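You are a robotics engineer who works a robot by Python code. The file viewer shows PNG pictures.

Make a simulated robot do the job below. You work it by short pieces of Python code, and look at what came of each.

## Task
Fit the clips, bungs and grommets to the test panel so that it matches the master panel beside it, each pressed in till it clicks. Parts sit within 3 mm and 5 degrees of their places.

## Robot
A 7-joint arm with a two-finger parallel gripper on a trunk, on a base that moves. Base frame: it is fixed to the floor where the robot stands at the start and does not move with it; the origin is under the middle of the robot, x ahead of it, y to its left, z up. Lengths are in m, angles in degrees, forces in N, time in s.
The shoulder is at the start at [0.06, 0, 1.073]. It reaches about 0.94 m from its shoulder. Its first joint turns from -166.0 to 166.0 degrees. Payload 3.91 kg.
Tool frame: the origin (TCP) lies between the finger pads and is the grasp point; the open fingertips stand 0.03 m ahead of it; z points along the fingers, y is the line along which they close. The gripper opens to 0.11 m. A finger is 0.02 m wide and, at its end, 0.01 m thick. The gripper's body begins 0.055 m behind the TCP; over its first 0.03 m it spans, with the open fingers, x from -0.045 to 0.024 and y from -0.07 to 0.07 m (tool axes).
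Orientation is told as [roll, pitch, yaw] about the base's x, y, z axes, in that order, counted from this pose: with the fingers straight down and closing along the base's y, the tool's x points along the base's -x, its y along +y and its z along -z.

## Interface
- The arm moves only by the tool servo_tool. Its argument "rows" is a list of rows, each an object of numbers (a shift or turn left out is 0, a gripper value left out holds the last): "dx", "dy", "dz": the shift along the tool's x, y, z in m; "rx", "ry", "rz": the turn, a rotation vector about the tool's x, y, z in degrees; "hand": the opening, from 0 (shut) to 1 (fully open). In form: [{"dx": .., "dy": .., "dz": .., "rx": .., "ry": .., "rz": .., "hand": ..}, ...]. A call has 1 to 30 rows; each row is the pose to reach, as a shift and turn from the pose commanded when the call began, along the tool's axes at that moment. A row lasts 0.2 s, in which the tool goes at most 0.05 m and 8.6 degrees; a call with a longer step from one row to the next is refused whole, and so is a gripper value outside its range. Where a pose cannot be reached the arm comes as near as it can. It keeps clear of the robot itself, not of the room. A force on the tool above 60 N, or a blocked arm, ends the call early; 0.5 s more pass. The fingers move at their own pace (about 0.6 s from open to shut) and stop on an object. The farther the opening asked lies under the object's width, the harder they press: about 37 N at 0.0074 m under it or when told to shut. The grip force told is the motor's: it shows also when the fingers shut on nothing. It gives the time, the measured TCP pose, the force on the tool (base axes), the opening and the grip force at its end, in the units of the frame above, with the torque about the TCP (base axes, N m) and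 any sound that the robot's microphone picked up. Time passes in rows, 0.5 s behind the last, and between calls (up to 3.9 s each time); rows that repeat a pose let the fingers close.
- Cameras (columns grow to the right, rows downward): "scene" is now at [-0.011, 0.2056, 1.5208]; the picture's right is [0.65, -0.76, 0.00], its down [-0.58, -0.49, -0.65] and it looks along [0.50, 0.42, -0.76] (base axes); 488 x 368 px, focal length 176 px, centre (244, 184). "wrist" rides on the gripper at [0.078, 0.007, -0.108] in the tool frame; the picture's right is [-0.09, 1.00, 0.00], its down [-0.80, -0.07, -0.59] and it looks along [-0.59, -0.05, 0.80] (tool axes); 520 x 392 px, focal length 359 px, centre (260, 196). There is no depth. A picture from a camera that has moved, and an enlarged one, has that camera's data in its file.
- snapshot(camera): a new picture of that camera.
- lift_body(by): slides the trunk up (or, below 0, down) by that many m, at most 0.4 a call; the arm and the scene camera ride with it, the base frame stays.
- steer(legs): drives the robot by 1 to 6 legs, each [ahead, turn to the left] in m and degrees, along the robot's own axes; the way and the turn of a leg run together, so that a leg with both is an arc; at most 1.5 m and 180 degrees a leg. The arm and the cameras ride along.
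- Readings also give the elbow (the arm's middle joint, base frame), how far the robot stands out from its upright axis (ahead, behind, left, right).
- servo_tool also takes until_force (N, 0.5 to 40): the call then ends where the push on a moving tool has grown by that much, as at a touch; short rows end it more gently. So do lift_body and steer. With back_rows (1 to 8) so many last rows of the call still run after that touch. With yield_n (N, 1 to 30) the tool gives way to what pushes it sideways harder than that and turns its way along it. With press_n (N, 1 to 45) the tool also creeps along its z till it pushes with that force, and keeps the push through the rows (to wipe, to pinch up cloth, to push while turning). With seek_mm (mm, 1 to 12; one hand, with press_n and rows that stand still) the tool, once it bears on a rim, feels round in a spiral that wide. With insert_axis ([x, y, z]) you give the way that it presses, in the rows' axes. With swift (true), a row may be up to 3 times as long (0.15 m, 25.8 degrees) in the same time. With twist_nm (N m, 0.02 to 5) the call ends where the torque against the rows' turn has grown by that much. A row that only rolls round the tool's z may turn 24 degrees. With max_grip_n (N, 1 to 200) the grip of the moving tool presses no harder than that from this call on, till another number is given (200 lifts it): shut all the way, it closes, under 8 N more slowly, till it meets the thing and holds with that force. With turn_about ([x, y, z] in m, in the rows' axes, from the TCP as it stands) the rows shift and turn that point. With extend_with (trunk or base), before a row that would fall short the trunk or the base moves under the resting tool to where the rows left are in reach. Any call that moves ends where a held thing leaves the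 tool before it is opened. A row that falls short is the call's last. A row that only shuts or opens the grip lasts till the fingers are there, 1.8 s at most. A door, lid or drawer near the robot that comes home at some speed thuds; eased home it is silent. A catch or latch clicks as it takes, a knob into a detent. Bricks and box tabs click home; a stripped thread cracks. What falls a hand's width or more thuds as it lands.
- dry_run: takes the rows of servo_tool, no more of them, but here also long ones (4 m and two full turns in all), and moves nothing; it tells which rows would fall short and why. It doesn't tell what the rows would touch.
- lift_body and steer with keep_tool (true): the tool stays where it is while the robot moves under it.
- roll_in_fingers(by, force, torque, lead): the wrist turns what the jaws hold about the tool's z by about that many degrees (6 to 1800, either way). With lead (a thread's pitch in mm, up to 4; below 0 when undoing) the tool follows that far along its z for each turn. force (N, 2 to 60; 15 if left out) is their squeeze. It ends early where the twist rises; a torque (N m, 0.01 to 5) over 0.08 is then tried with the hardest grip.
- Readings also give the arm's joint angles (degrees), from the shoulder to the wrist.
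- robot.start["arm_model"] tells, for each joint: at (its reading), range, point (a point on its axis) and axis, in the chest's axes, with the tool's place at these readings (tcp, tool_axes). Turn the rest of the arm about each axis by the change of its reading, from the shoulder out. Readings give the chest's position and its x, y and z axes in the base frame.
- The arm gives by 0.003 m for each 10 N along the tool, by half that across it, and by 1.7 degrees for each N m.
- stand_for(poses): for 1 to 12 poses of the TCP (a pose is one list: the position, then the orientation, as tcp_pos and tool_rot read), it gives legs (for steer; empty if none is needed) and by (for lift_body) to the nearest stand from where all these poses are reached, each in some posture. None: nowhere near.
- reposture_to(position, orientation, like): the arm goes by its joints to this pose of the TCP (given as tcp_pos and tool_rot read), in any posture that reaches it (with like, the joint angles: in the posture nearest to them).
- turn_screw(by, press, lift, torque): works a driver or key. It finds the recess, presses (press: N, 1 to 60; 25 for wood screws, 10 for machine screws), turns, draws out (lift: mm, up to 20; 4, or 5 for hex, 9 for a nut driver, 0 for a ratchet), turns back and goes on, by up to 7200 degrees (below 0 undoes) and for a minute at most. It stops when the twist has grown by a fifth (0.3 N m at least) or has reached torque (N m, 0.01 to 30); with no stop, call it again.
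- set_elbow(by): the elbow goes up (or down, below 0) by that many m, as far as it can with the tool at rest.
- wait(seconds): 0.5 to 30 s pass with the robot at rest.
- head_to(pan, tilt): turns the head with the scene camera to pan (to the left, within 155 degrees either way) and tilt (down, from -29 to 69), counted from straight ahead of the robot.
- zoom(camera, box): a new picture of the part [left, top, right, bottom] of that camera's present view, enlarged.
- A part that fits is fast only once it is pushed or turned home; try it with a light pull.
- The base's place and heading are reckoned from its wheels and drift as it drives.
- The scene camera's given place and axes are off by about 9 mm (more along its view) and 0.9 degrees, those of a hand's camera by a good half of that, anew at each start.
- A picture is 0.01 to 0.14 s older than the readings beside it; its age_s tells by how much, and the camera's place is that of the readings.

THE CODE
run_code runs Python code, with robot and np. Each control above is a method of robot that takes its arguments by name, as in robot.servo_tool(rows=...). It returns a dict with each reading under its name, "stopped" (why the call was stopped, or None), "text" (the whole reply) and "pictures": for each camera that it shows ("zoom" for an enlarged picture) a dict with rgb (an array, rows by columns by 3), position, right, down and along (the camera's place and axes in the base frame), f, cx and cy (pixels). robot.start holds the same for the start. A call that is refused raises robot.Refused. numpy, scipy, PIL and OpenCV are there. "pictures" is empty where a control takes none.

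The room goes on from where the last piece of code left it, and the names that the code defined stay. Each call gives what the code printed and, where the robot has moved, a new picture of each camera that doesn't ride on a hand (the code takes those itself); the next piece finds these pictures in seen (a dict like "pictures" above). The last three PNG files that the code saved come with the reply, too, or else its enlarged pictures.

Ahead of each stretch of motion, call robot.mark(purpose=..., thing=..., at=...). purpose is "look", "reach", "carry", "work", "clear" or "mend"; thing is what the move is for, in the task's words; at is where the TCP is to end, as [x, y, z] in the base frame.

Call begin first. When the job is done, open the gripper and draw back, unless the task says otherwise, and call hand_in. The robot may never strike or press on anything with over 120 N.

Request:
begin()

```text
The code runs in /workdir/runs/start0.
t: 0.0
tcp_pos: [0.2059, 0.4408, 1.2703]
tool_rot: [0.1, 0.0, 0.1]
ft_force: [-0.3, -0.5, -0.5]
moment: [0.02, 0.02, 0.02]
width: 0.1101
grip_force: 0.1
joint angles: [-49.4, 12.9, 28.2, 78.2, -6.1, 90.3, 77.0]
elbow: [0.1239, 0.1024, 1.4337]
trunk travel left (down, up): [-0.518, 0.092]
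robot x, y, heading: [-0.0027, -0.0002, 0.1]
stands out: [0.252, 0.25, 0.511, 0.258]
chest position: [-0.0, 0.0001, 1.0719]
chest axes: [[1.0, 0.0, 0.0], [0.0, 1.0, -0.0002], [0.0, 0.0002, 1.0]]
head pan, tilt: [40.2, 49.5]
at 0 s; pictures: scene
```

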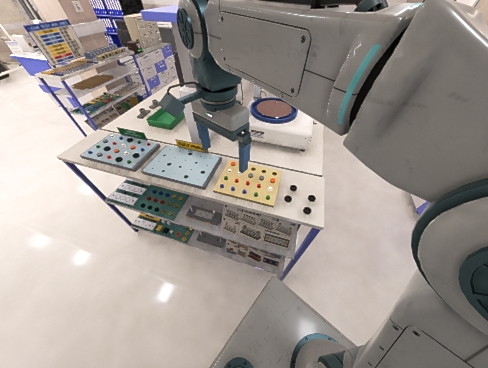

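```python
from PIL import Image
print(robot.start.keys())
for k,v in robot.start.items():
    if k not in('pictures',): print(k,v)
print({k:(v if k!='rgb' else v.shape) for k,v in robot.start['pictures']['scene'].items()})
def save(p,name,s=1):
    im=Image.fromarray(p['rgb'])
    if s!=1: im=im.resize((int(im.width*s),int(im.height*s)),Image.LANCZOS)
    im.save(name)
z=robot.zoom(camera='scene',box=[50,90,340,250]);save(z['pictures']['zoom'],'a.png',2)
print(z['text'],z['pictures']['zoom']['rgb'].shape)
w=robot.snapshot(camera='wrist');save(w['pictures']['wrist'],'b.png',2)
print(w['text'])
```

```text
dict_keys(['stopped', 'text', 't', 'tcp_pos', 'tool_rot', 'ft_force', 'moment', 'width', 'grip_force', 'joint angles', 'elbow', 'trunk travel left (down, up)', 'robot x, y, heading', 'stands out', 'chest position', 'chest axes', 'head pan, tilt', 'pictures', 'arm_model'])
stopped None
text t: 0.0
tcp_pos: [0.2059, 0.4408, 1.2703]
tool_rot: [0.1, 0.0, 0.1]
ft_force: [-0.3, -0.5, -0.5]
moment: [0.02, 0.02, 0.02]
width: 0.1101
grip_force: 0.1
joint angles: [-49.4, 12.9, 28.2, 78.2, -6.1, 90.3, 77.0]
elbow: [0.1239, 0.1024, 1.4337]
trunk travel left (down, up): [-0.518, 0.092]
robot x, y, heading: [-0.0027, -0.0002, 0.1]
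stands out: [0.252, 0.25, 0.511, 0.258]
chest position: [-0.0, 0.0001, 1.0719]
chest axes: [[1.0, 0.0, 0.0], [0.0, 1.0, -0.0002], [0.0, 0.0002, 1.0]]
head pan, tilt: [40.2, 49.5]
t 0.0
tcp_pos [0.2059, 0.4408, 1.2703]
tool_rot [0.1, 0.0, 0.1]
ft_force [-0.3, -0.5, -0.5]
moment [0.02, 0.02, 0.02]
width 0.1101
grip_force 0.1
joint angles [-49.4, 12.9, 28.2, 78.2, -6.1, 90.3, 77.0]
elbow [0.1239, 0.1024, 1.4337]
trunk travel left (down, up) [-0.518, 0.092]
robot x, y, heading [-0.0027, -0.0002, 0.1]
stands out [0.252, 0.25, 0.511, 0.258]
chest position [-0.0, 0.0001, 1.0719]
chest axes [[1.0, 0.0, 0.0], [0.0, 1.0, -0.0002], [0.0, 0.0002, 1.0]]
head pan, tilt [40.2, 49.5]
arm_model {'at': [-49.43, 12.94, 28.16, 78.24, -6.05, 90.29, 76.98], 'range': [[-164.0, 164.0], [-84.0, 118.0], [-147.0, 147.0], [2.0, 147.0], [-164.0, 164.0], [-115.0, 115.0], [-172.0, 172.0]], 'point': [[0.06, -0.0002, -0.1599], [0.06, -0.0002, 0.0001], [0.0766, 0.0191, 0.1112], [0.1229, 0.1006, 0.363], [0.152, 0.2086, 0.4012], [0.2057, 0.4405, 0.4025], [0.2057, 0.4405, 0.3325]], 'axis': [[0.0, 0.0002, -1.0], [-0.7597, 0.6503, 0.0001], [0.1456, 0.1699, 0.9747], [-0.9689, 0.2239, 0.1057], [0.2257, 0.9742, 0.0056], [-0.9742, 0.2257, 0.0003], [-0.0002, 0.0006, -1.0]], 'slides': [False, False, False, False, False, False, False], 'tcp': [0.2057, 0.4406, 0.1975], 'tool_axes': [[-1.0, 0.0004, 0.0002], [0.0004, 1.0, 0.0006], [-0.0002, 0.0006, -1.0]]}
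{'position': array([-0.011 ,  0.2056,  1.5208]), 'right': array([ 6.453e-01, -7.639e-01,  2.000e-04]), 'down': array([-0.5808, -0.4908, -0.6495]), 'along': array([ 0.4962,  0.419 , -0.7604]), 'f': 176.1, 'cx': 244.0, 'cy': 184.0, 'age_s': 0.017, 'rgb': (368, 488, 3)}
1.68 times; it has an f, cx and cy of its own (368, 488, 3)
taken
at 0 s; pictures: a.png, b.png
```

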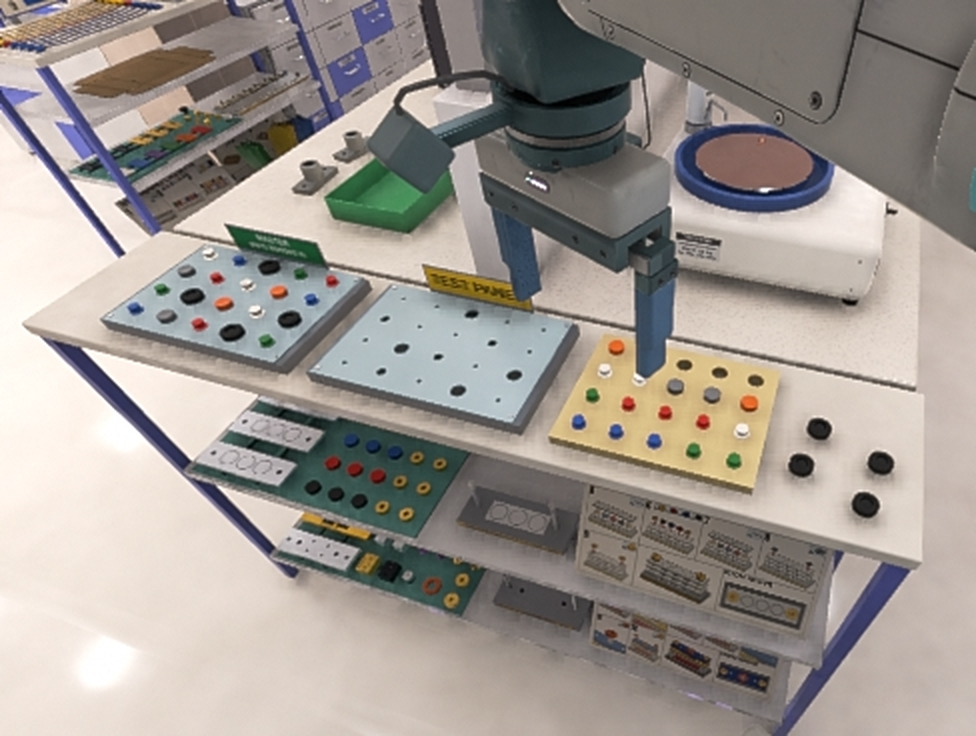

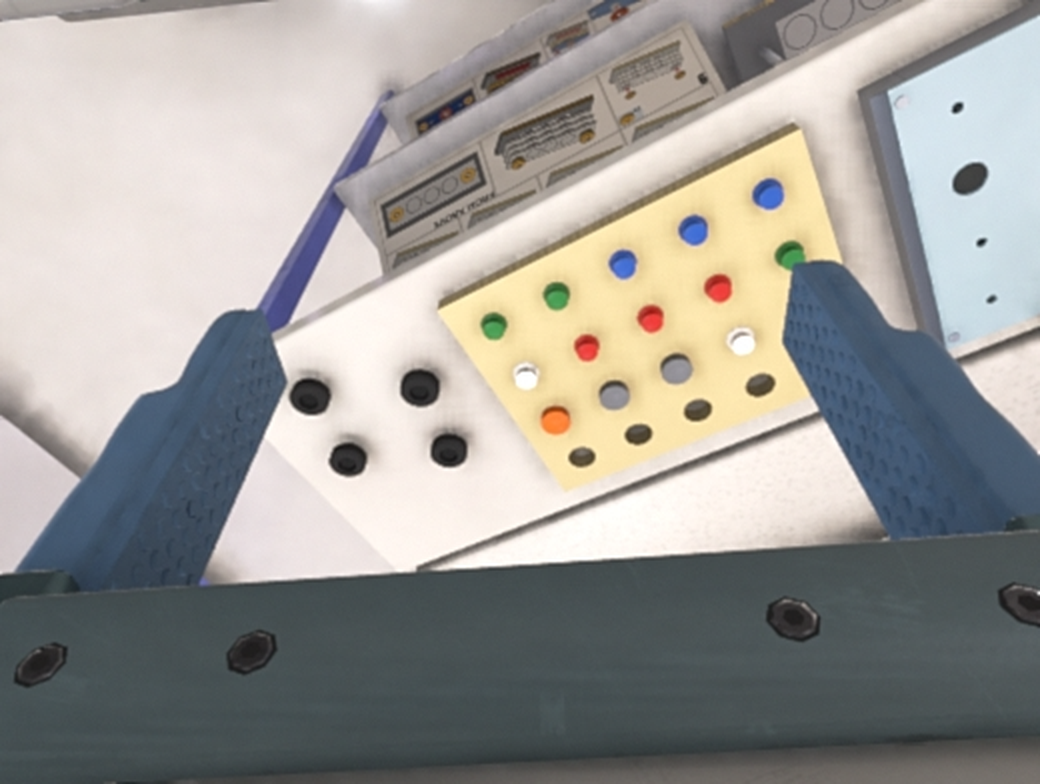

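```python
Z={}
for n,b in dict(m=[76,118,164,184],t=[138,130,226,196],k=[208,150,328,240]).items():
    z=robot.zoom(camera='scene',box=b);Z[n]=z['pictures']['zoom'];save(Z[n],n+'.png',2)
    print(z['text'],{k:(v if k!='rgb' else v.shape) for k,v in Z[n].items()})
W0=w['pictures']['wrist'];print({k:(v if k!='rgb' else v.shape) for k,v in W0.items()})
```

```text
5.54 times; it has an f, cx and cy of its own {'position': array([-0.011 ,  0.2056,  1.5208]), 'right': array([ 6.453e-01, -7.639e-01,  2.000e-04]), 'down': array([-0.5808, -0.4908, -0.6495]), 'along': array([ 0.4962,  0.419 , -0.7604]), 'f': 976.4, 'cx': 931.6, 'cy': 367.0, 'age_s': 0.017, 'rgb': (368, 488, 3)}
5.54 times; it has an f, cx and cy of its own {'position': array([-0.011 ,  0.2056,  1.5208]), 'right': array([ 6.453e-01, -7.639e-01,  2.000e-04]), 'down': array([-0.5808, -0.4908, -0.6495]), 'along': array([ 0.4962,  0.419 , -0.7604]), 'f': 976.4, 'cx': 587.8, 'cy': 300.5, 'age_s': 0.017, 'rgb': (368, 488, 3)}
4.07 times; it has an f, cx and cy of its own {'position': array([-0.011 ,  0.2056,  1.5208]), 'right': array([ 6.453e-01, -7.639e-01,  2.000e-04]), 'down': array([-0.5808, -0.4908, -0.6495]), 'along': array([ 0.4962,  0.419 , -0.7604]), 'f': 716.0, 'cx': 146.4, 'cy': 139.3, 'age_s': 0.017, 'rgb': (368, 488, 3)}
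{'position': array([0.1273, 0.4476, 1.3785]), 'right': array([0.0887, 0.9961, 0.    ]), 'down': array([ 0.8005, -0.0713,  0.595 ]), 'along': array([ 0.5927, -0.0528, -0.8037]), 'f': 359.0, 'cx': 260.0, 'cy': 196.0, 'age_s': 0.026, 'rgb': (392, 520, 3)}
at 0 s; pictures: m.png, t.png, k.png
```

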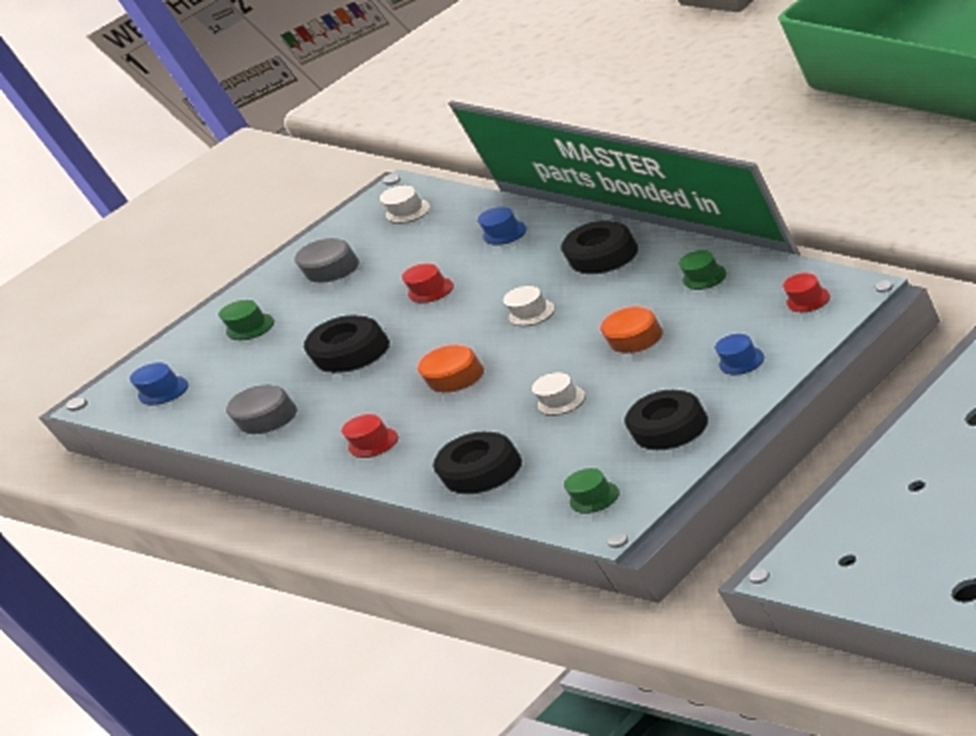

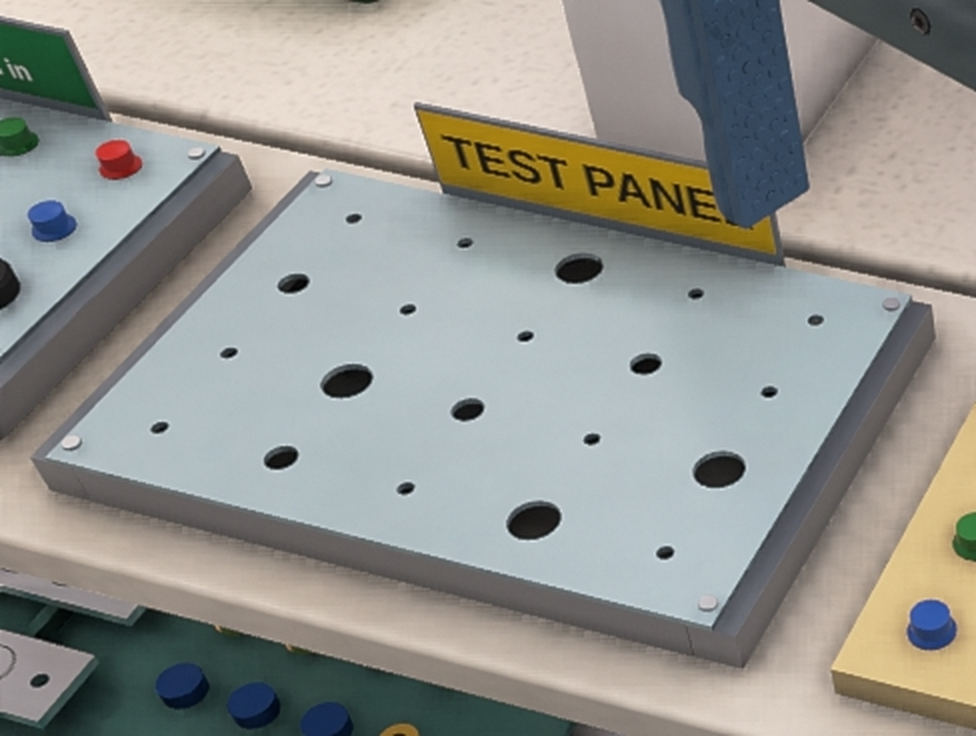

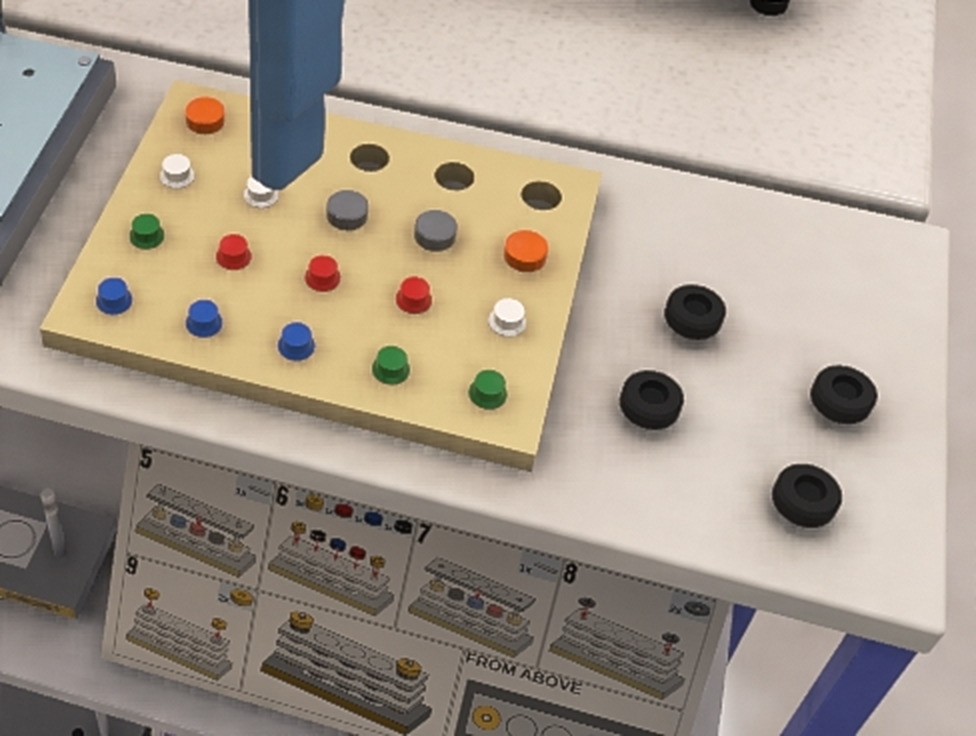

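```python
import cv2
from scipy.spatial.transform import Rotation as Rot
from scipy.optimize import least_squares
np.set_printoptions(precision=4,suppress=True,linewidth=160)
def ray(p,u,v):
    d=np.array(p['along'])+np.array(p['right'])*(u-p['cx'])/p['f']+np.array(p['down'])*(v-p['cy'])/p['f']
    return np.array(p['position']),d/np.linalg.norm(d)
def onz(p,u,v,z):
    o,d=ray(p,u,v);return o+d*(z-o[2])/d[2]
def proj(p,X):
    d=np.array(X)-p['position'];a=d@p['along']
    return np.array([p['cx']+p['f']*(d@p['right'])/a,p['cy']+p['f']*(d@p['down'])/a]).T
def tri(rs):
    A=np.zeros((3,3));b=np.zeros(3)
    for o,d in rs:
        M=np.eye(3)-np.outer(d,d);A+=M;b+=M@o
    X=np.linalg.solve(A,b)
    return X,[np.linalg.norm((np.eye(3)-np.outer(d,d))@(X-o)) for o,d in rs]
prs=[((113,289),(769,192)),((203,311),(694,228)),((296,334),(623,262)),((391,357),(556,293)),((489,382),(493,323)),((508,309),(525,374)),((526,245),(555,418)),((541,195),(582,457)),((454,176),(638,434)),((370,157),(697,410)),((43,329),(797,126)),((533,456),(440,307)),((601,171),(565,490))]
for a,b in prs:
    print(tri([ray(Z['k'],a[0]/2,a[1]/2),ray(W0,b[0]/2,b[1]/2)]))
print('test')
for a,b in [((665,552),(957,107)),((719,469),(970,177)),((769,392),(981,242)),((815,320),(992,299))]:
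    print(tri([ray(Z['t'],a[0]/2,a[1]/2),ray(W0,b[0]/2,b[1]/2)]))
print('grom')
for a,b in [((695,305),(449,448)),((651,392),(420,385)),((844,388),(347,457)),((807,488),(309,394))]:
    print(tri([ray(Z['k'],a[0]/2,a[1]/2),ray(W0,b[0]/2,b[1]/2)]))
z=robot.zoom(camera='wrist',box=[130,160,260,258]);save(z['pictures']['zoom'],'a.png',2)
z=robot.zoom(camera='wrist',box=[230,120,360,218]);save(z['pictures']['zoom'],'b.png',2)
z=robot.zoom(camera='scene',box=[262,175,322,220]);save(z['pictures']['zoom'],'c.png',2)
```

```text
(array([0.3004, 0.587 , 0.9493]), [np.float64(0.0041781372134211585), np.float64(0.004178137213421191)])
(array([0.3207, 0.5423, 0.9477]), [np.float64(0.004098823635566461), np.float64(0.004098823635566447)])
(array([0.3416, 0.4972, 0.9455]), [np.float64(0.004073986790796786), np.float64(0.004073986790796606)])
(array([0.3617, 0.4517, 0.9444]), [np.float64(0.003726284140773099), np.float64(0.003726284140773165)])
(array([0.3832, 0.406 , 0.9411]), [np.float64(0.003830335931753331), np.float64(0.003830335931753167)])
(array([0.4263, 0.4247, 0.9446]), [np.float64(0.003996243464421218), np.float64(0.003996243464421371)])
(array([0.4713, 0.444 , 0.9425]), [np.float64(0.0038921751158377672), np.float64(0.0038921751158377585)])
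(array([0.5177, 0.4632, 0.9346]), [np.float64(0.005865894492263354), np.float64(0.005865894492263232)])
(array([0.4954, 0.5084, 0.9372]), [np.float64(0.005569824675340229), np.float64(0.005569824675340128)])
(array([0.4746, 0.5535, 0.9387]), [np.float64(0.005111345666565705), np.float64(0.0051113456665655916)])
(array([0.2655, 0.6042, 0.9352]), [np.float64(0.005026118084869942), np.float64(0.00502611808487006)])
(array([0.3733, 0.3685, 0.9254]), [np.float64(0.006166148872466781), np.float64(0.006166148872466921)])
(array([0.5549, 0.4473, 0.9347]), [np.float64(0.004982594626317485), np.float64(0.004982594626317478)])
test
(array([0.2604, 0.6944, 0.9416]), [np.float64(0.005653505858785093), np.float64(0.005653505858785165)])
(array([0.3025, 0.7104, 0.9458]), [np.float64(0.00500502214815483), np.float64(0.005005022148154787)])
(array([0.3448, 0.7263, 0.9498]), [np.float64(0.005079526666953566), np.float64(0.005079526666953498)])
(array([0.3858, 0.7421, 0.954 ]), [np.float64(0.004666796586492651), np.float64(0.004666796586492708)])
grom
(array([0.5039, 0.3555, 0.9308]), [np.float64(0.004203435508443969), np.float64(0.004203435508444081)])
(array([0.4384, 0.3431, 0.9314]), [np.float64(0.004233339974281105), np.float64(0.0042333399742812165)])
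(array([0.5064, 0.2697, 0.9296]), [np.float64(0.00477752832296222), np.float64(0.004777528322962189)])
(array([0.4393, 0.2559, 0.9301]), [np.float64(0.004964644477897569), np.float64(0.004964644477897131)])
at 0 s; pictures: a.png, b.png, c.png
```

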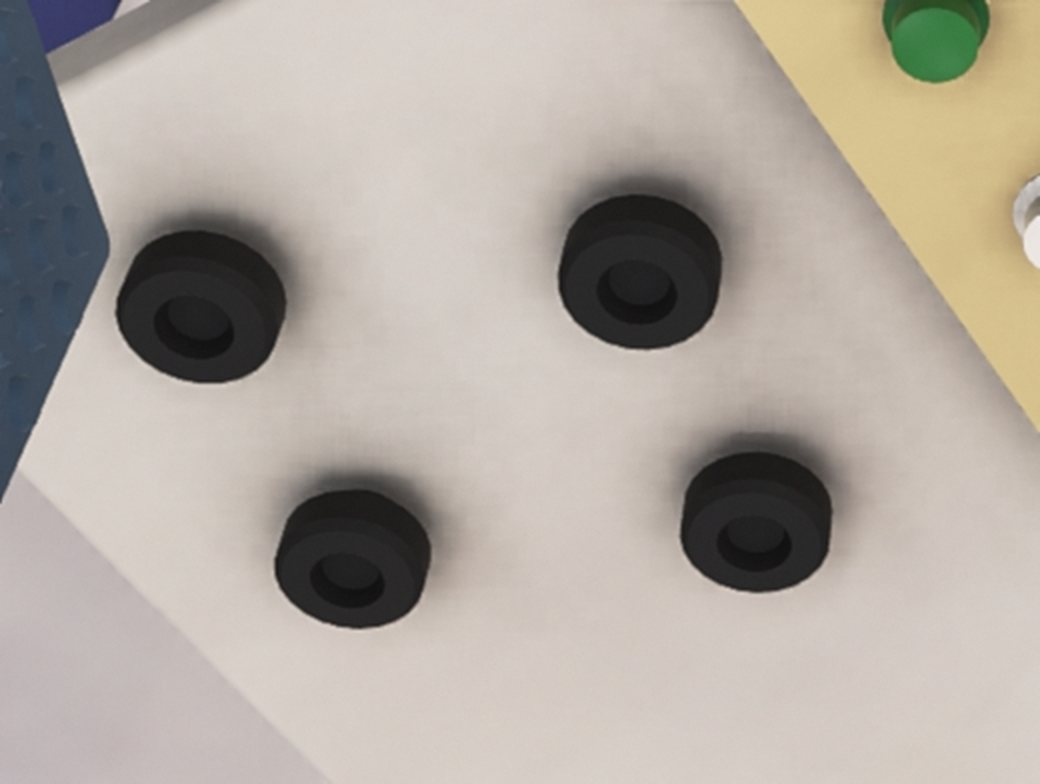

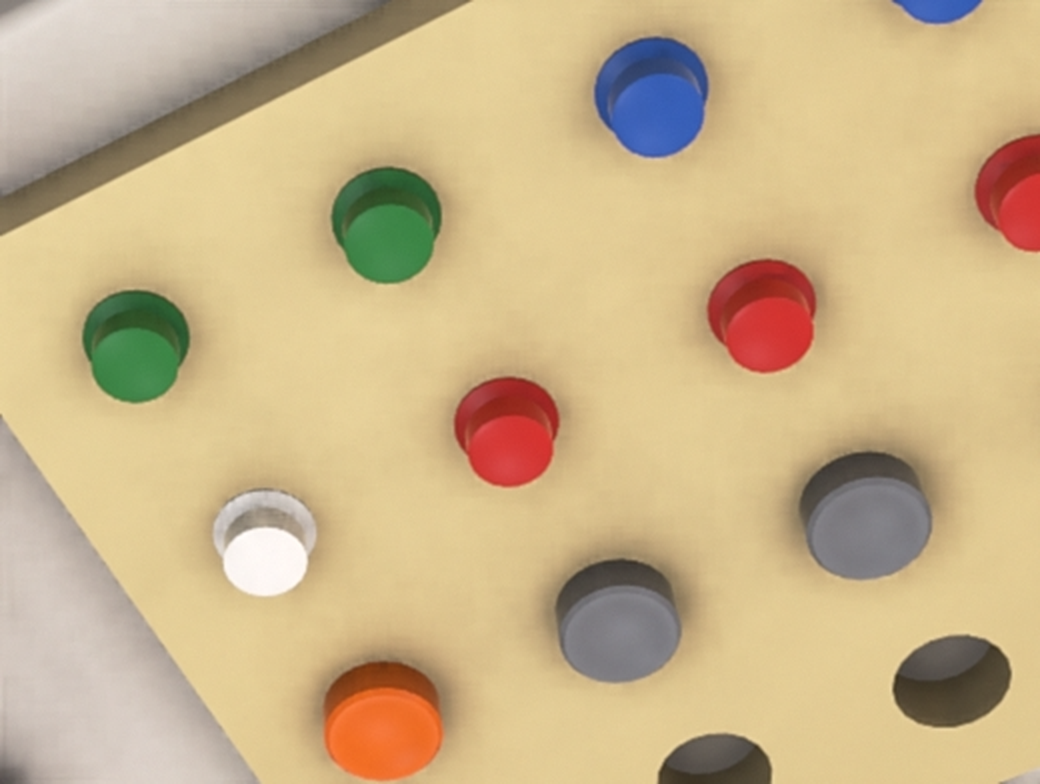

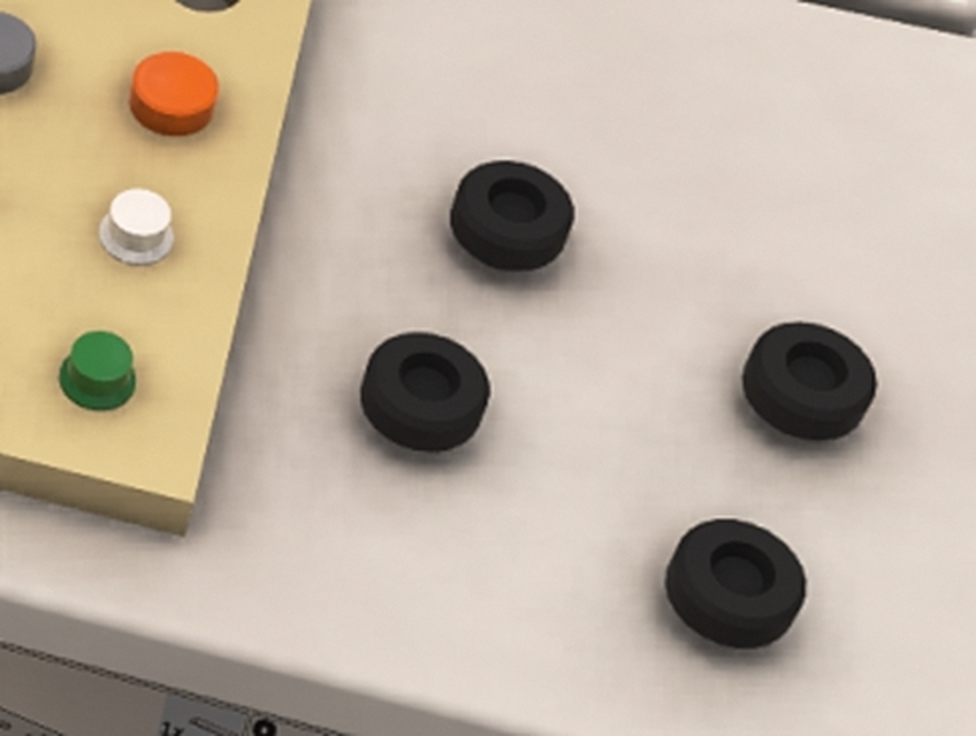

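```python
S0=robot.start['pictures']['scene']
a=onz(S0,57,157,0.915);b=onz(Z['k'],935/2,637/2,0.915);print(a,b)
d=(a-b)[:2];d/=np.linalg.norm(d);n=np.array([d[1],-d[0]]);print(n,np.degrees(np.arctan2(n[1],n[0])),n@a[:2],d@a[:2],d@b[:2])
for uv in [(159,427),(353,218),(665,552),(815,320)]:
    X=onz(Z['t'],uv[0]/2,uv[1]/2,0.94);print(X,n@X[:2],d@X[:2])
z=robot.zoom(camera='scene',box=[100,170,364,368]);save(z['pictures']['zoom'],'a.png',2);ZF=z['pictures']['zoom']
save(S0,'b.png',2)
poses=[[0.19,0.88,0.97,0,0,24],[0.31,0.94,0.97,0,0,24],[0.31,0.94,1.05,0,0,24],[0.506,0.27,0.95,0,0,24],[0.44,0.256,0.95,0,0,24],[0.30,0.587,0.96,0,0,24],[0.43,0.64,0.96,0,0,24]]
print(robot.stand_for(poses=poses)['text'])
```

```text
[-0.1026  1.402   0.915 ] [0.4093 0.1751 0.915 ]
[0.9229 0.3851] 22.64875959278518 0.44514619739592093 1.3333714461064072 0.004022281062203256
[0.1643 0.9168 0.94  ] 0.5046367845638612 0.7828644388962075
[0.2993 0.9735 0.94  ] 0.6511316005864891 0.7831563533692192
[0.256  0.6981 0.94  ] 0.5050571657024888 0.545722405815264
[0.3901 0.7548 0.94  ] 0.6506757030509335 0.5463685660161051
legs: [[0.0, -80.5], [-0.4562, 0.0], [0.0, 80.5]]
by: 0.0
at 0 s; pictures: scene, a.png, b.png
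```

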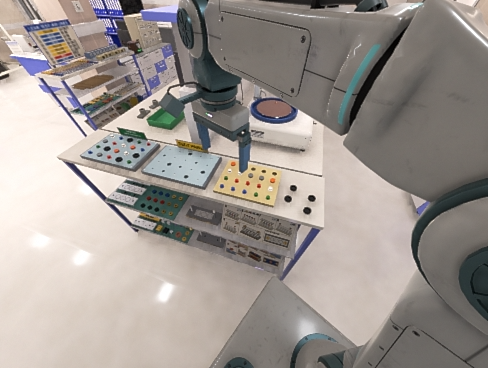

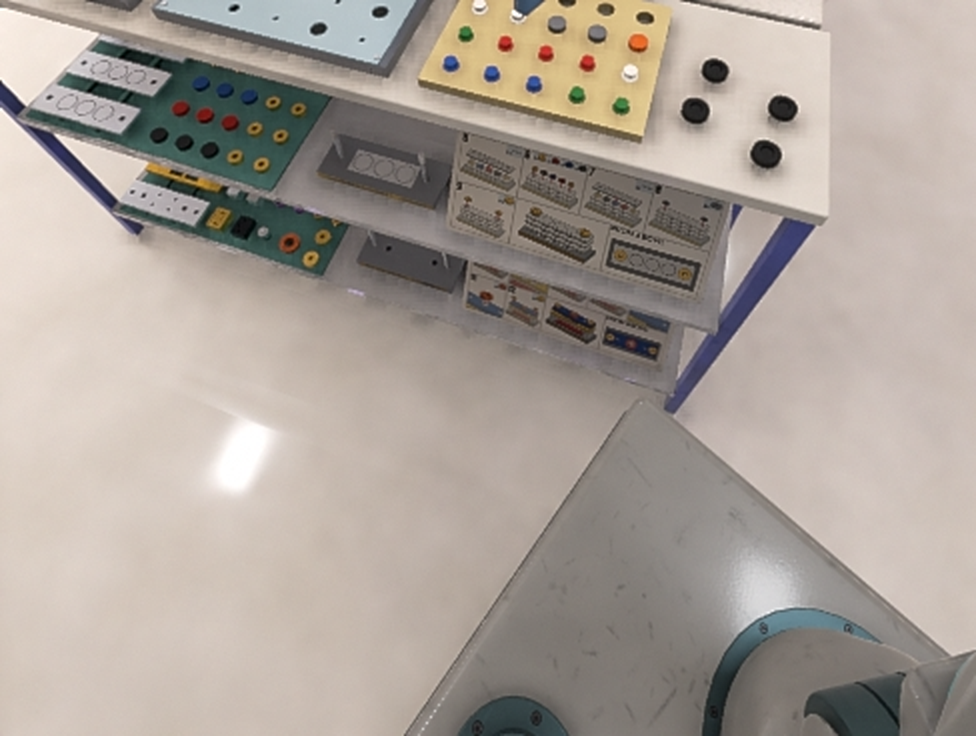

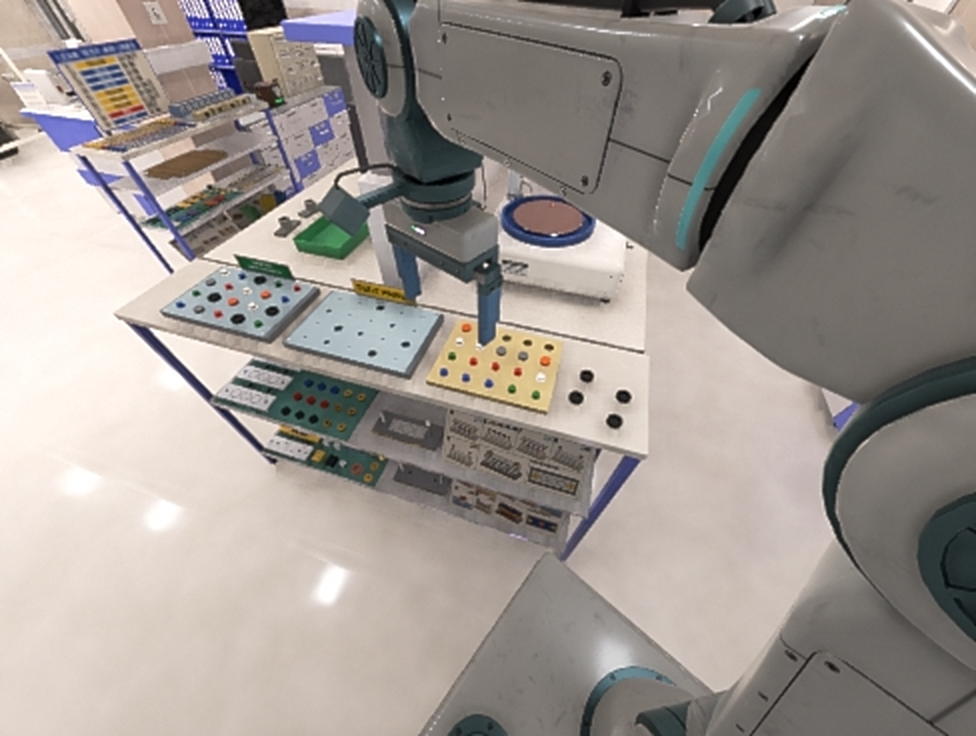

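```python
robot.mark(purpose='look',thing='floor beside the bench',at=[0.206,0.441,1.27])
r=robot.head_to(pan=110,tilt=62);print(r['text'])
```

```text
t: 1.8
tcp_pos: [0.2059, 0.4408, 1.2703]
tool_rot: [0.1, 0.0, 0.1]
ft_force: [1.1, 1.0, 0.7]
moment: [0.0, -0.01, 0.01]
width: 0.1101
grip_force: 0.2
joint angles: [-49.4, 12.9, 28.2, 78.2, -6.0, 90.3, 77.0]
elbow: [0.1239, 0.1024, 1.4337]
trunk travel left (down, up): [-0.518, 0.092]
robot x, y, heading: [-0.0027, -0.0002, 0.1]
stands out: [0.252, 0.25, 0.511, 0.258]
chest position: [-0.0, 0.0001, 1.0719]
chest axes: [[1.0, 0.0, 0.0], [0.0, 1.0, -0.0002], [0.0, 0.0002, 1.0]]
head pan, tilt: [110.1, 62.0]
at 2 s; pictures: scene
```

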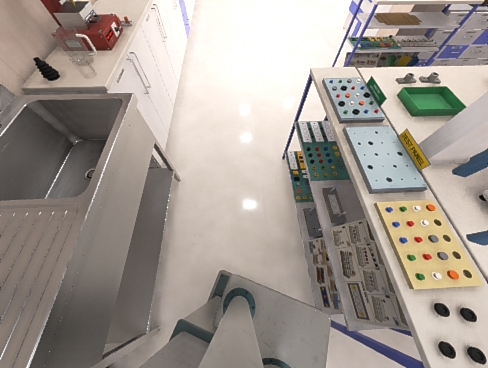

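```python
S1=seen['scene'];print({k:(v if k!='rgb' else v.shape) for k,v in S1.items()})
def nl(X): return np.array([n@X[:2],d@X[:2],X[2]])
print('sink leg',nl(onz(S1,180,181,0)),nl(onz(S1,158,330,0)),'top',nl(onz(S1,137,95,0.9)),nl(onz(S1,35,365,0.9)))
print('bench',nl(onz(S1,283,159,0)),nl(onz(S1,310,68,0.915)),nl(onz(S1,427,367,0.915)))
for nm,b in dict(a=[310,66,398,132],b=[335,120,445,202],c=[370,195,488,295]).items():
    z=robot.zoom(camera='scene',box=b);Z['1'+nm]=z['pictures']['zoom'];save(Z['1'+nm],nm+'.png',2)
```

```text
{'position': array([-0.1007,  0.2164,  1.5038]), 'right': array([ 0.9392,  0.3434, -0.0001]), 'down': array([ 0.3031, -0.829 , -0.47  ]), 'along': array([-0.1614,  0.4414, -0.8827]), 'f': 176.1, 'cx': 244.0, 'cy': 184.0, 'age_s': 0.022, 'rgb': (368, 488, 3)}
sink leg [-0.5965  1.0995 -0.    ] [-0.6001 -0.0448  0.    ] top [-0.5394  1.1205  0.9   ] [-0.5425  0.0688  0.9   ]
bench [0.4472 1.3162 0.    ] [0.4234 1.3003 0.915 ] [0.4276 0.0267 0.915 ]
at 2 s; pictures: a.png, b.png, c.png
```

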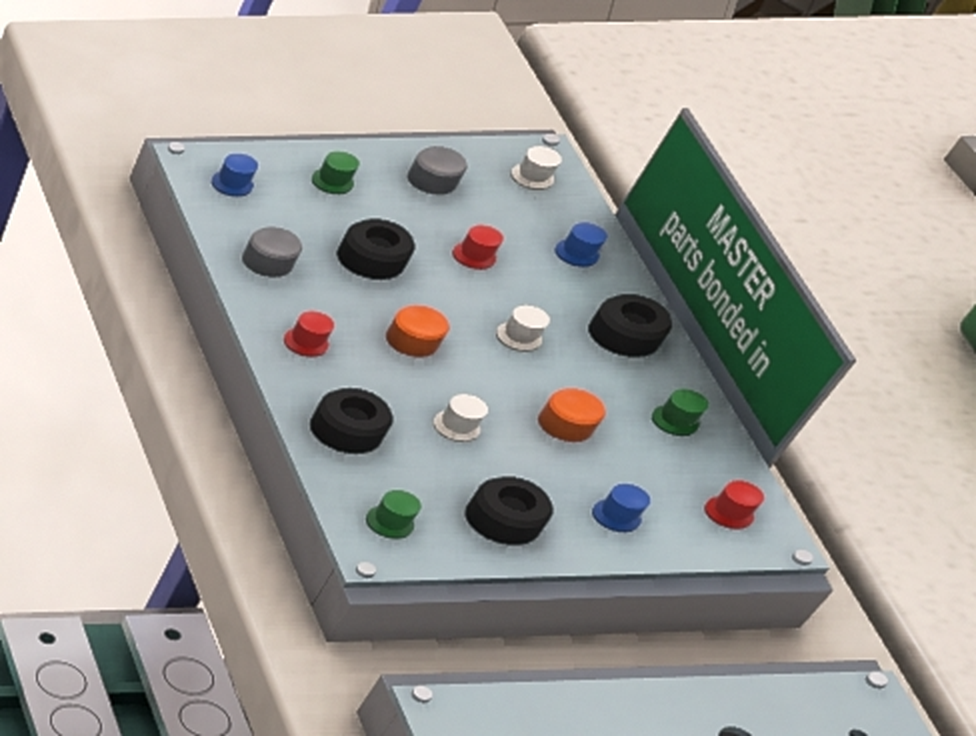

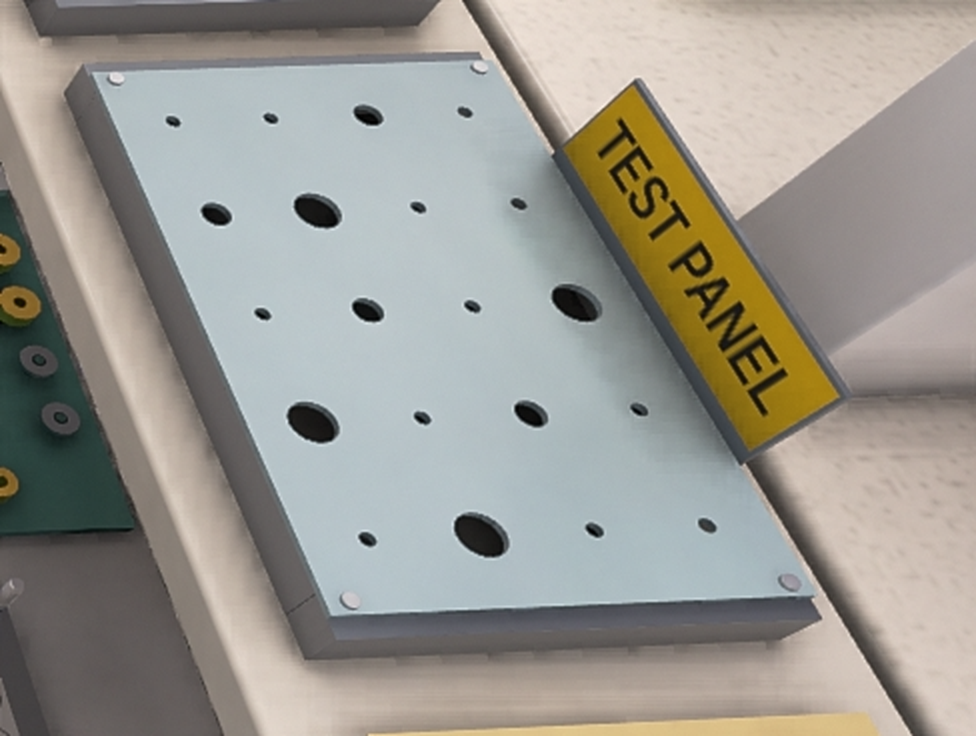

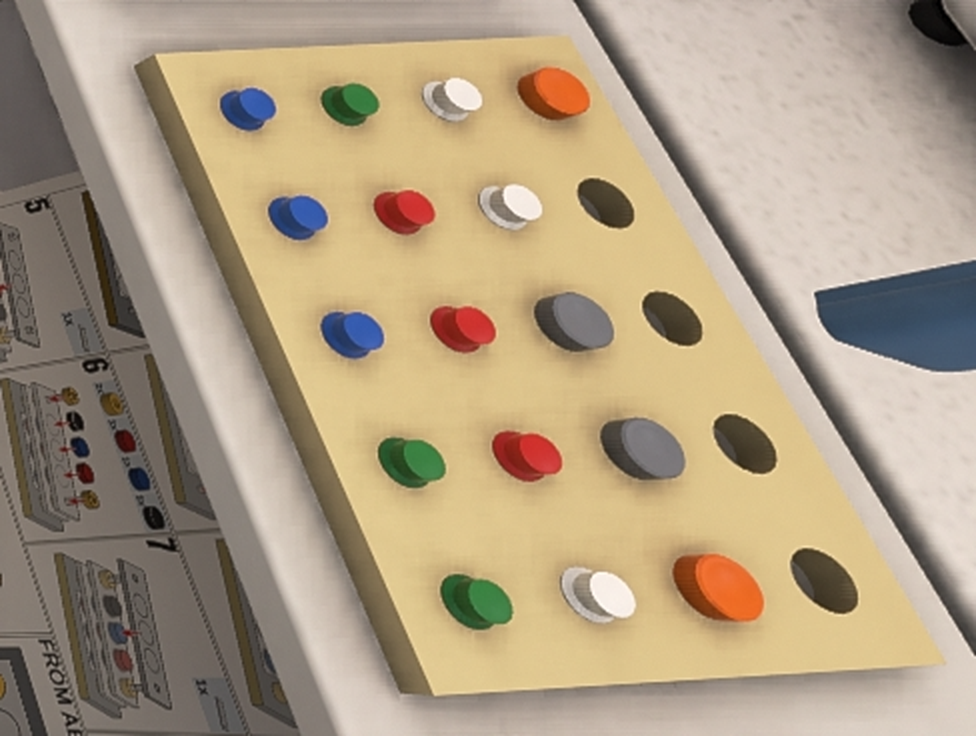

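```python
c=n*0.09+d*0.43; e=c+n*0.206+d*0.441
robot.mark(purpose='reach',thing='stand in front of the parts and the test panel',at=[float(e[0]),float(e[1]),1.27])
r=robot.steer(legs=[[0,-67.4],[-0.52,0],[0.141,90]]);print(r['text'])
r=robot.head_to(pan=-15,tilt=52);print(r['text'])
w=robot.snapshot(camera='wrist');save(w['pictures']['wrist'],'b.png',2)
save(robot.snapshot(camera='scene')['pictures']['scene'],'a.png',2)
```

```text
t: 11.5
tcp_pos: [-0.0937, 0.9157, 1.2708]
tool_rot: [0.0, 0.0, 24.4]
ft_force: [-1.0, 0.0, -0.7]
moment: [-0.02, 0.02, 0.01]
width: 0.1101
grip_force: 0.0
joint angles: [-49.4, 13.0, 28.1, 78.2, -6.1, 90.3, 77.0]
elbow: [-0.0274, 0.5714, 1.4357]
trunk travel left (down, up): [-0.518, 0.092]
robot x, y, heading: [-0.0998, 0.4297, 24.5]
stands out: [0.253, 0.252, 0.511, 0.258]
chest position: [-0.099, 0.4284, 1.0737]
chest axes: [[0.9107, 0.413, -0.0002], [-0.413, 0.9107, -0.0002], [0.0001, 0.0003, 1.0]]
head pan, tilt: [110.1, 62.0]
t: 14.0
tcp_pos: [-0.0939, 0.9156, 1.2708]
tool_rot: [0.0, 0.0, 24.4]
ft_force: [0.3, -0.4, -0.1]
moment: [0.0, -0.04, 0.0]
width: 0.1101
grip_force: 0.0
joint angles: [-49.4, 13.0, 28.1, 78.2, -6.1, 90.3, 77.0]
elbow: [-0.0274, 0.5714, 1.4357]
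trunk travel left (down, up): [-0.518, 0.092]
robot x, y, heading: [-0.0998, 0.4297, 24.5]
stands out: [0.253, 0.252, 0.511, 0.258]
chest position: [-0.0993, 0.4284, 1.0737]
chest axes: [[0.9108, 0.4129, 0.0], [-0.4129, 0.9108, -0.0002], [-0.0001, 0.0002, 1.0]]
head pan, tilt: [-14.9, 52.0]
at 14 s; pictures: scene, b.png, a.png
```

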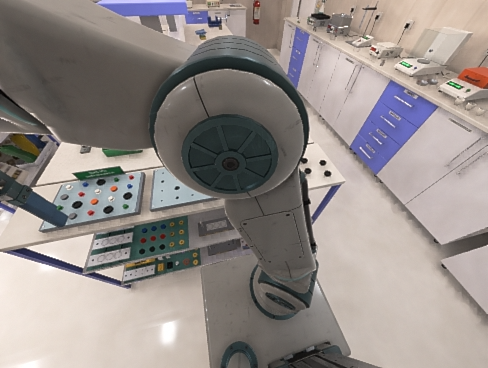

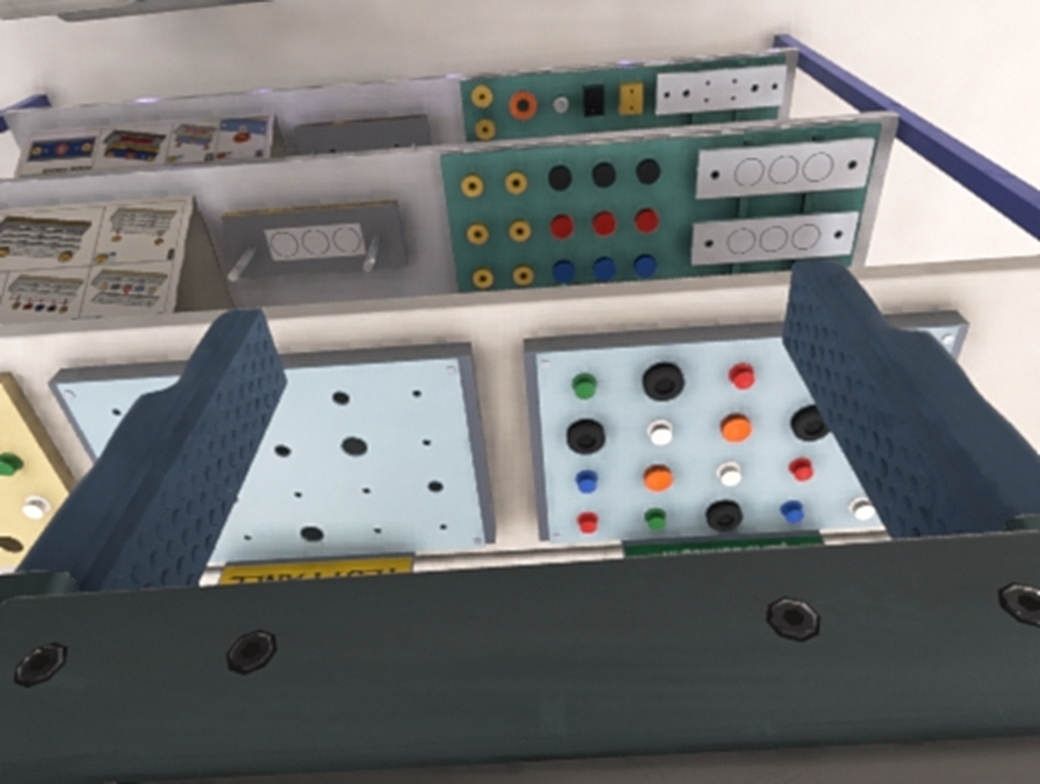

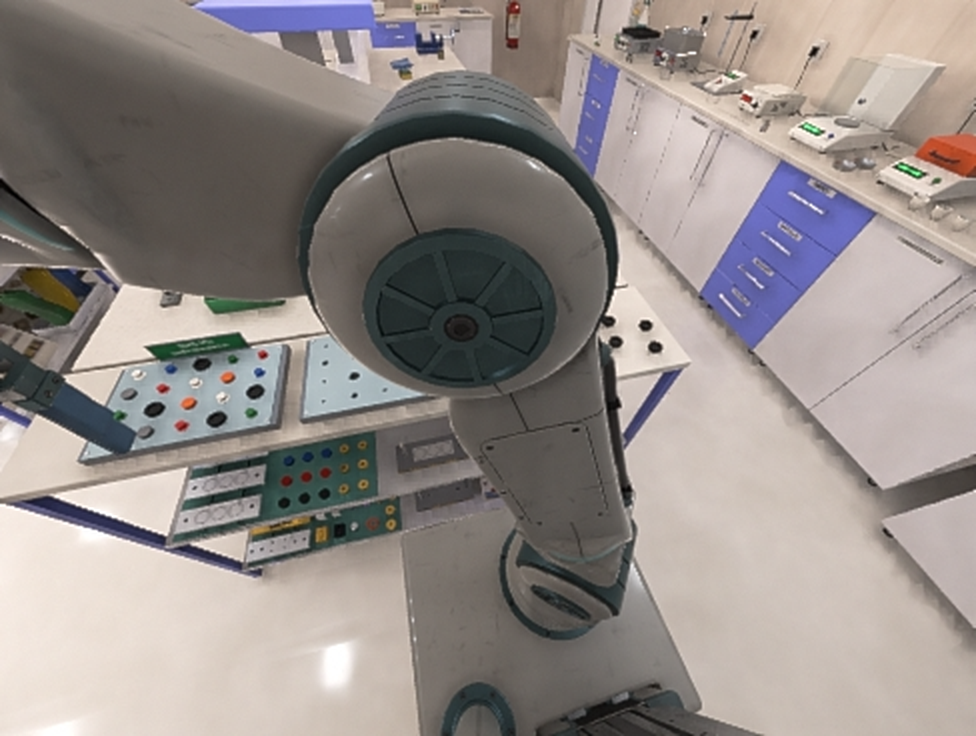

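```python
import pickle
R0=np.diag([-1.,1,-1])
def Rt(rpy): return Rot.from_euler('xyz',rpy,degrees=True).as_matrix()@R0
def B(nn,ll,z): return np.array([*(n*nn+d*ll),z])
last=r
def brief(r):
    keep=[l for l in r['text'].split('\n') if not l.startswith(('elbow','trunk','robot x','stands','chest','head'))]
    print(' | '.join(keep))
W1=w['pictures']['wrist'];print({k:(v if k!='rgb' else v.shape) for k,v in W1.items()}); print(w.keys())
FT={}
for nm,b in dict(a=[70,135,175,214],b=[360,115,465,194]).items():
    z=robot.zoom(camera='wrist',box=b);FT['open'+nm]=z['pictures']['zoom'];save(FT['open'+nm],nm+'.png',2)
for uv in [(416,393),(443,527),(312,534),(117,412)]:
    print(nl(onz(W1,uv[0]/2,uv[1]/2,0.94)))
def row(p0,Rc,p,R,hand=None):
    dp=Rc.T@(p-p0);rv=Rot.from_matrix(Rc.T@R).as_rotvec(degrees=True)
    o=dict(dx=float(dp[0]),dy=float(dp[1]),dz=float(dp[2]),rx=float(rv[0]),ry=float(rv[1]),rz=float(rv[2]))
    if hand is not None:o['hand']=float(hand)
    return o
p0=np.array(last['tcp_pos']);Rc=Rt(last['tool_rot']);RW=Rt([0,0,23])
pts=[B(.48,.68,1.12),B(.5,.32,1.08),B(.5,.12,1.03),B(.57,.05,.95),B(.55,.4,1.02),B(.65,.79,1.0),B(.65,.79,.97),B(.5,.79,.97),B(.5,.42,.97)]
print(robot.dry_run(rows=[row(p0,Rc,p,RW) for p in pts])['text'])
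print('post',nl(onz(Z['1b'],828/2,357/2,0.915)),nl(onz(Z['1b'],850/2,397/2,0.915)),nl(onz(Z['1b'],740/2,218/2,0.915)))
print('sign',[nl(tri([ray(Z['t'],a[0]/2,a[1]/2),ray(Z['1b'],b[0]/2,b[1]/2)])[0]) for a,b in [((415,103),(637,79)),((443,192),(554,153)),((784,264),(742,462)),((353,218),(464,112))]])
```

```text
{'position': array([-0.1681,  0.8901,  1.3787]), 'right': array([-0.3306,  0.9438, -0.0006]), 'down': array([0.7584, 0.2661, 0.595 ]), 'along': array([ 0.5617,  0.1963, -0.8037]), 'f': 359.0, 'cx': 260.0, 'cy': 196.0, 'age_s': 0.037, 'rgb': (392, 520, 3)}
dict_keys(['stopped', 'text', 'taken', 'pictures'])
[0.5082 0.7879 0.94  ]
[0.656  0.7905 0.94  ]
[0.6582 0.6728 0.94  ]
[0.513  0.5534 0.94  ]
every row is in reach
post [0.7621 0.63   0.915 ] [0.7602 0.6079 0.915 ] [0.7637 0.7125 0.915 ]
sign [array([0.6843, 0.7527, 0.9795]), array([0.6792, 0.7498, 0.9338]), array([0.6818, 0.5734, 0.9322]), array([0.651 , 0.7815, 0.9311])]
at 14 s; pictures: scene, a.png, b.png
```

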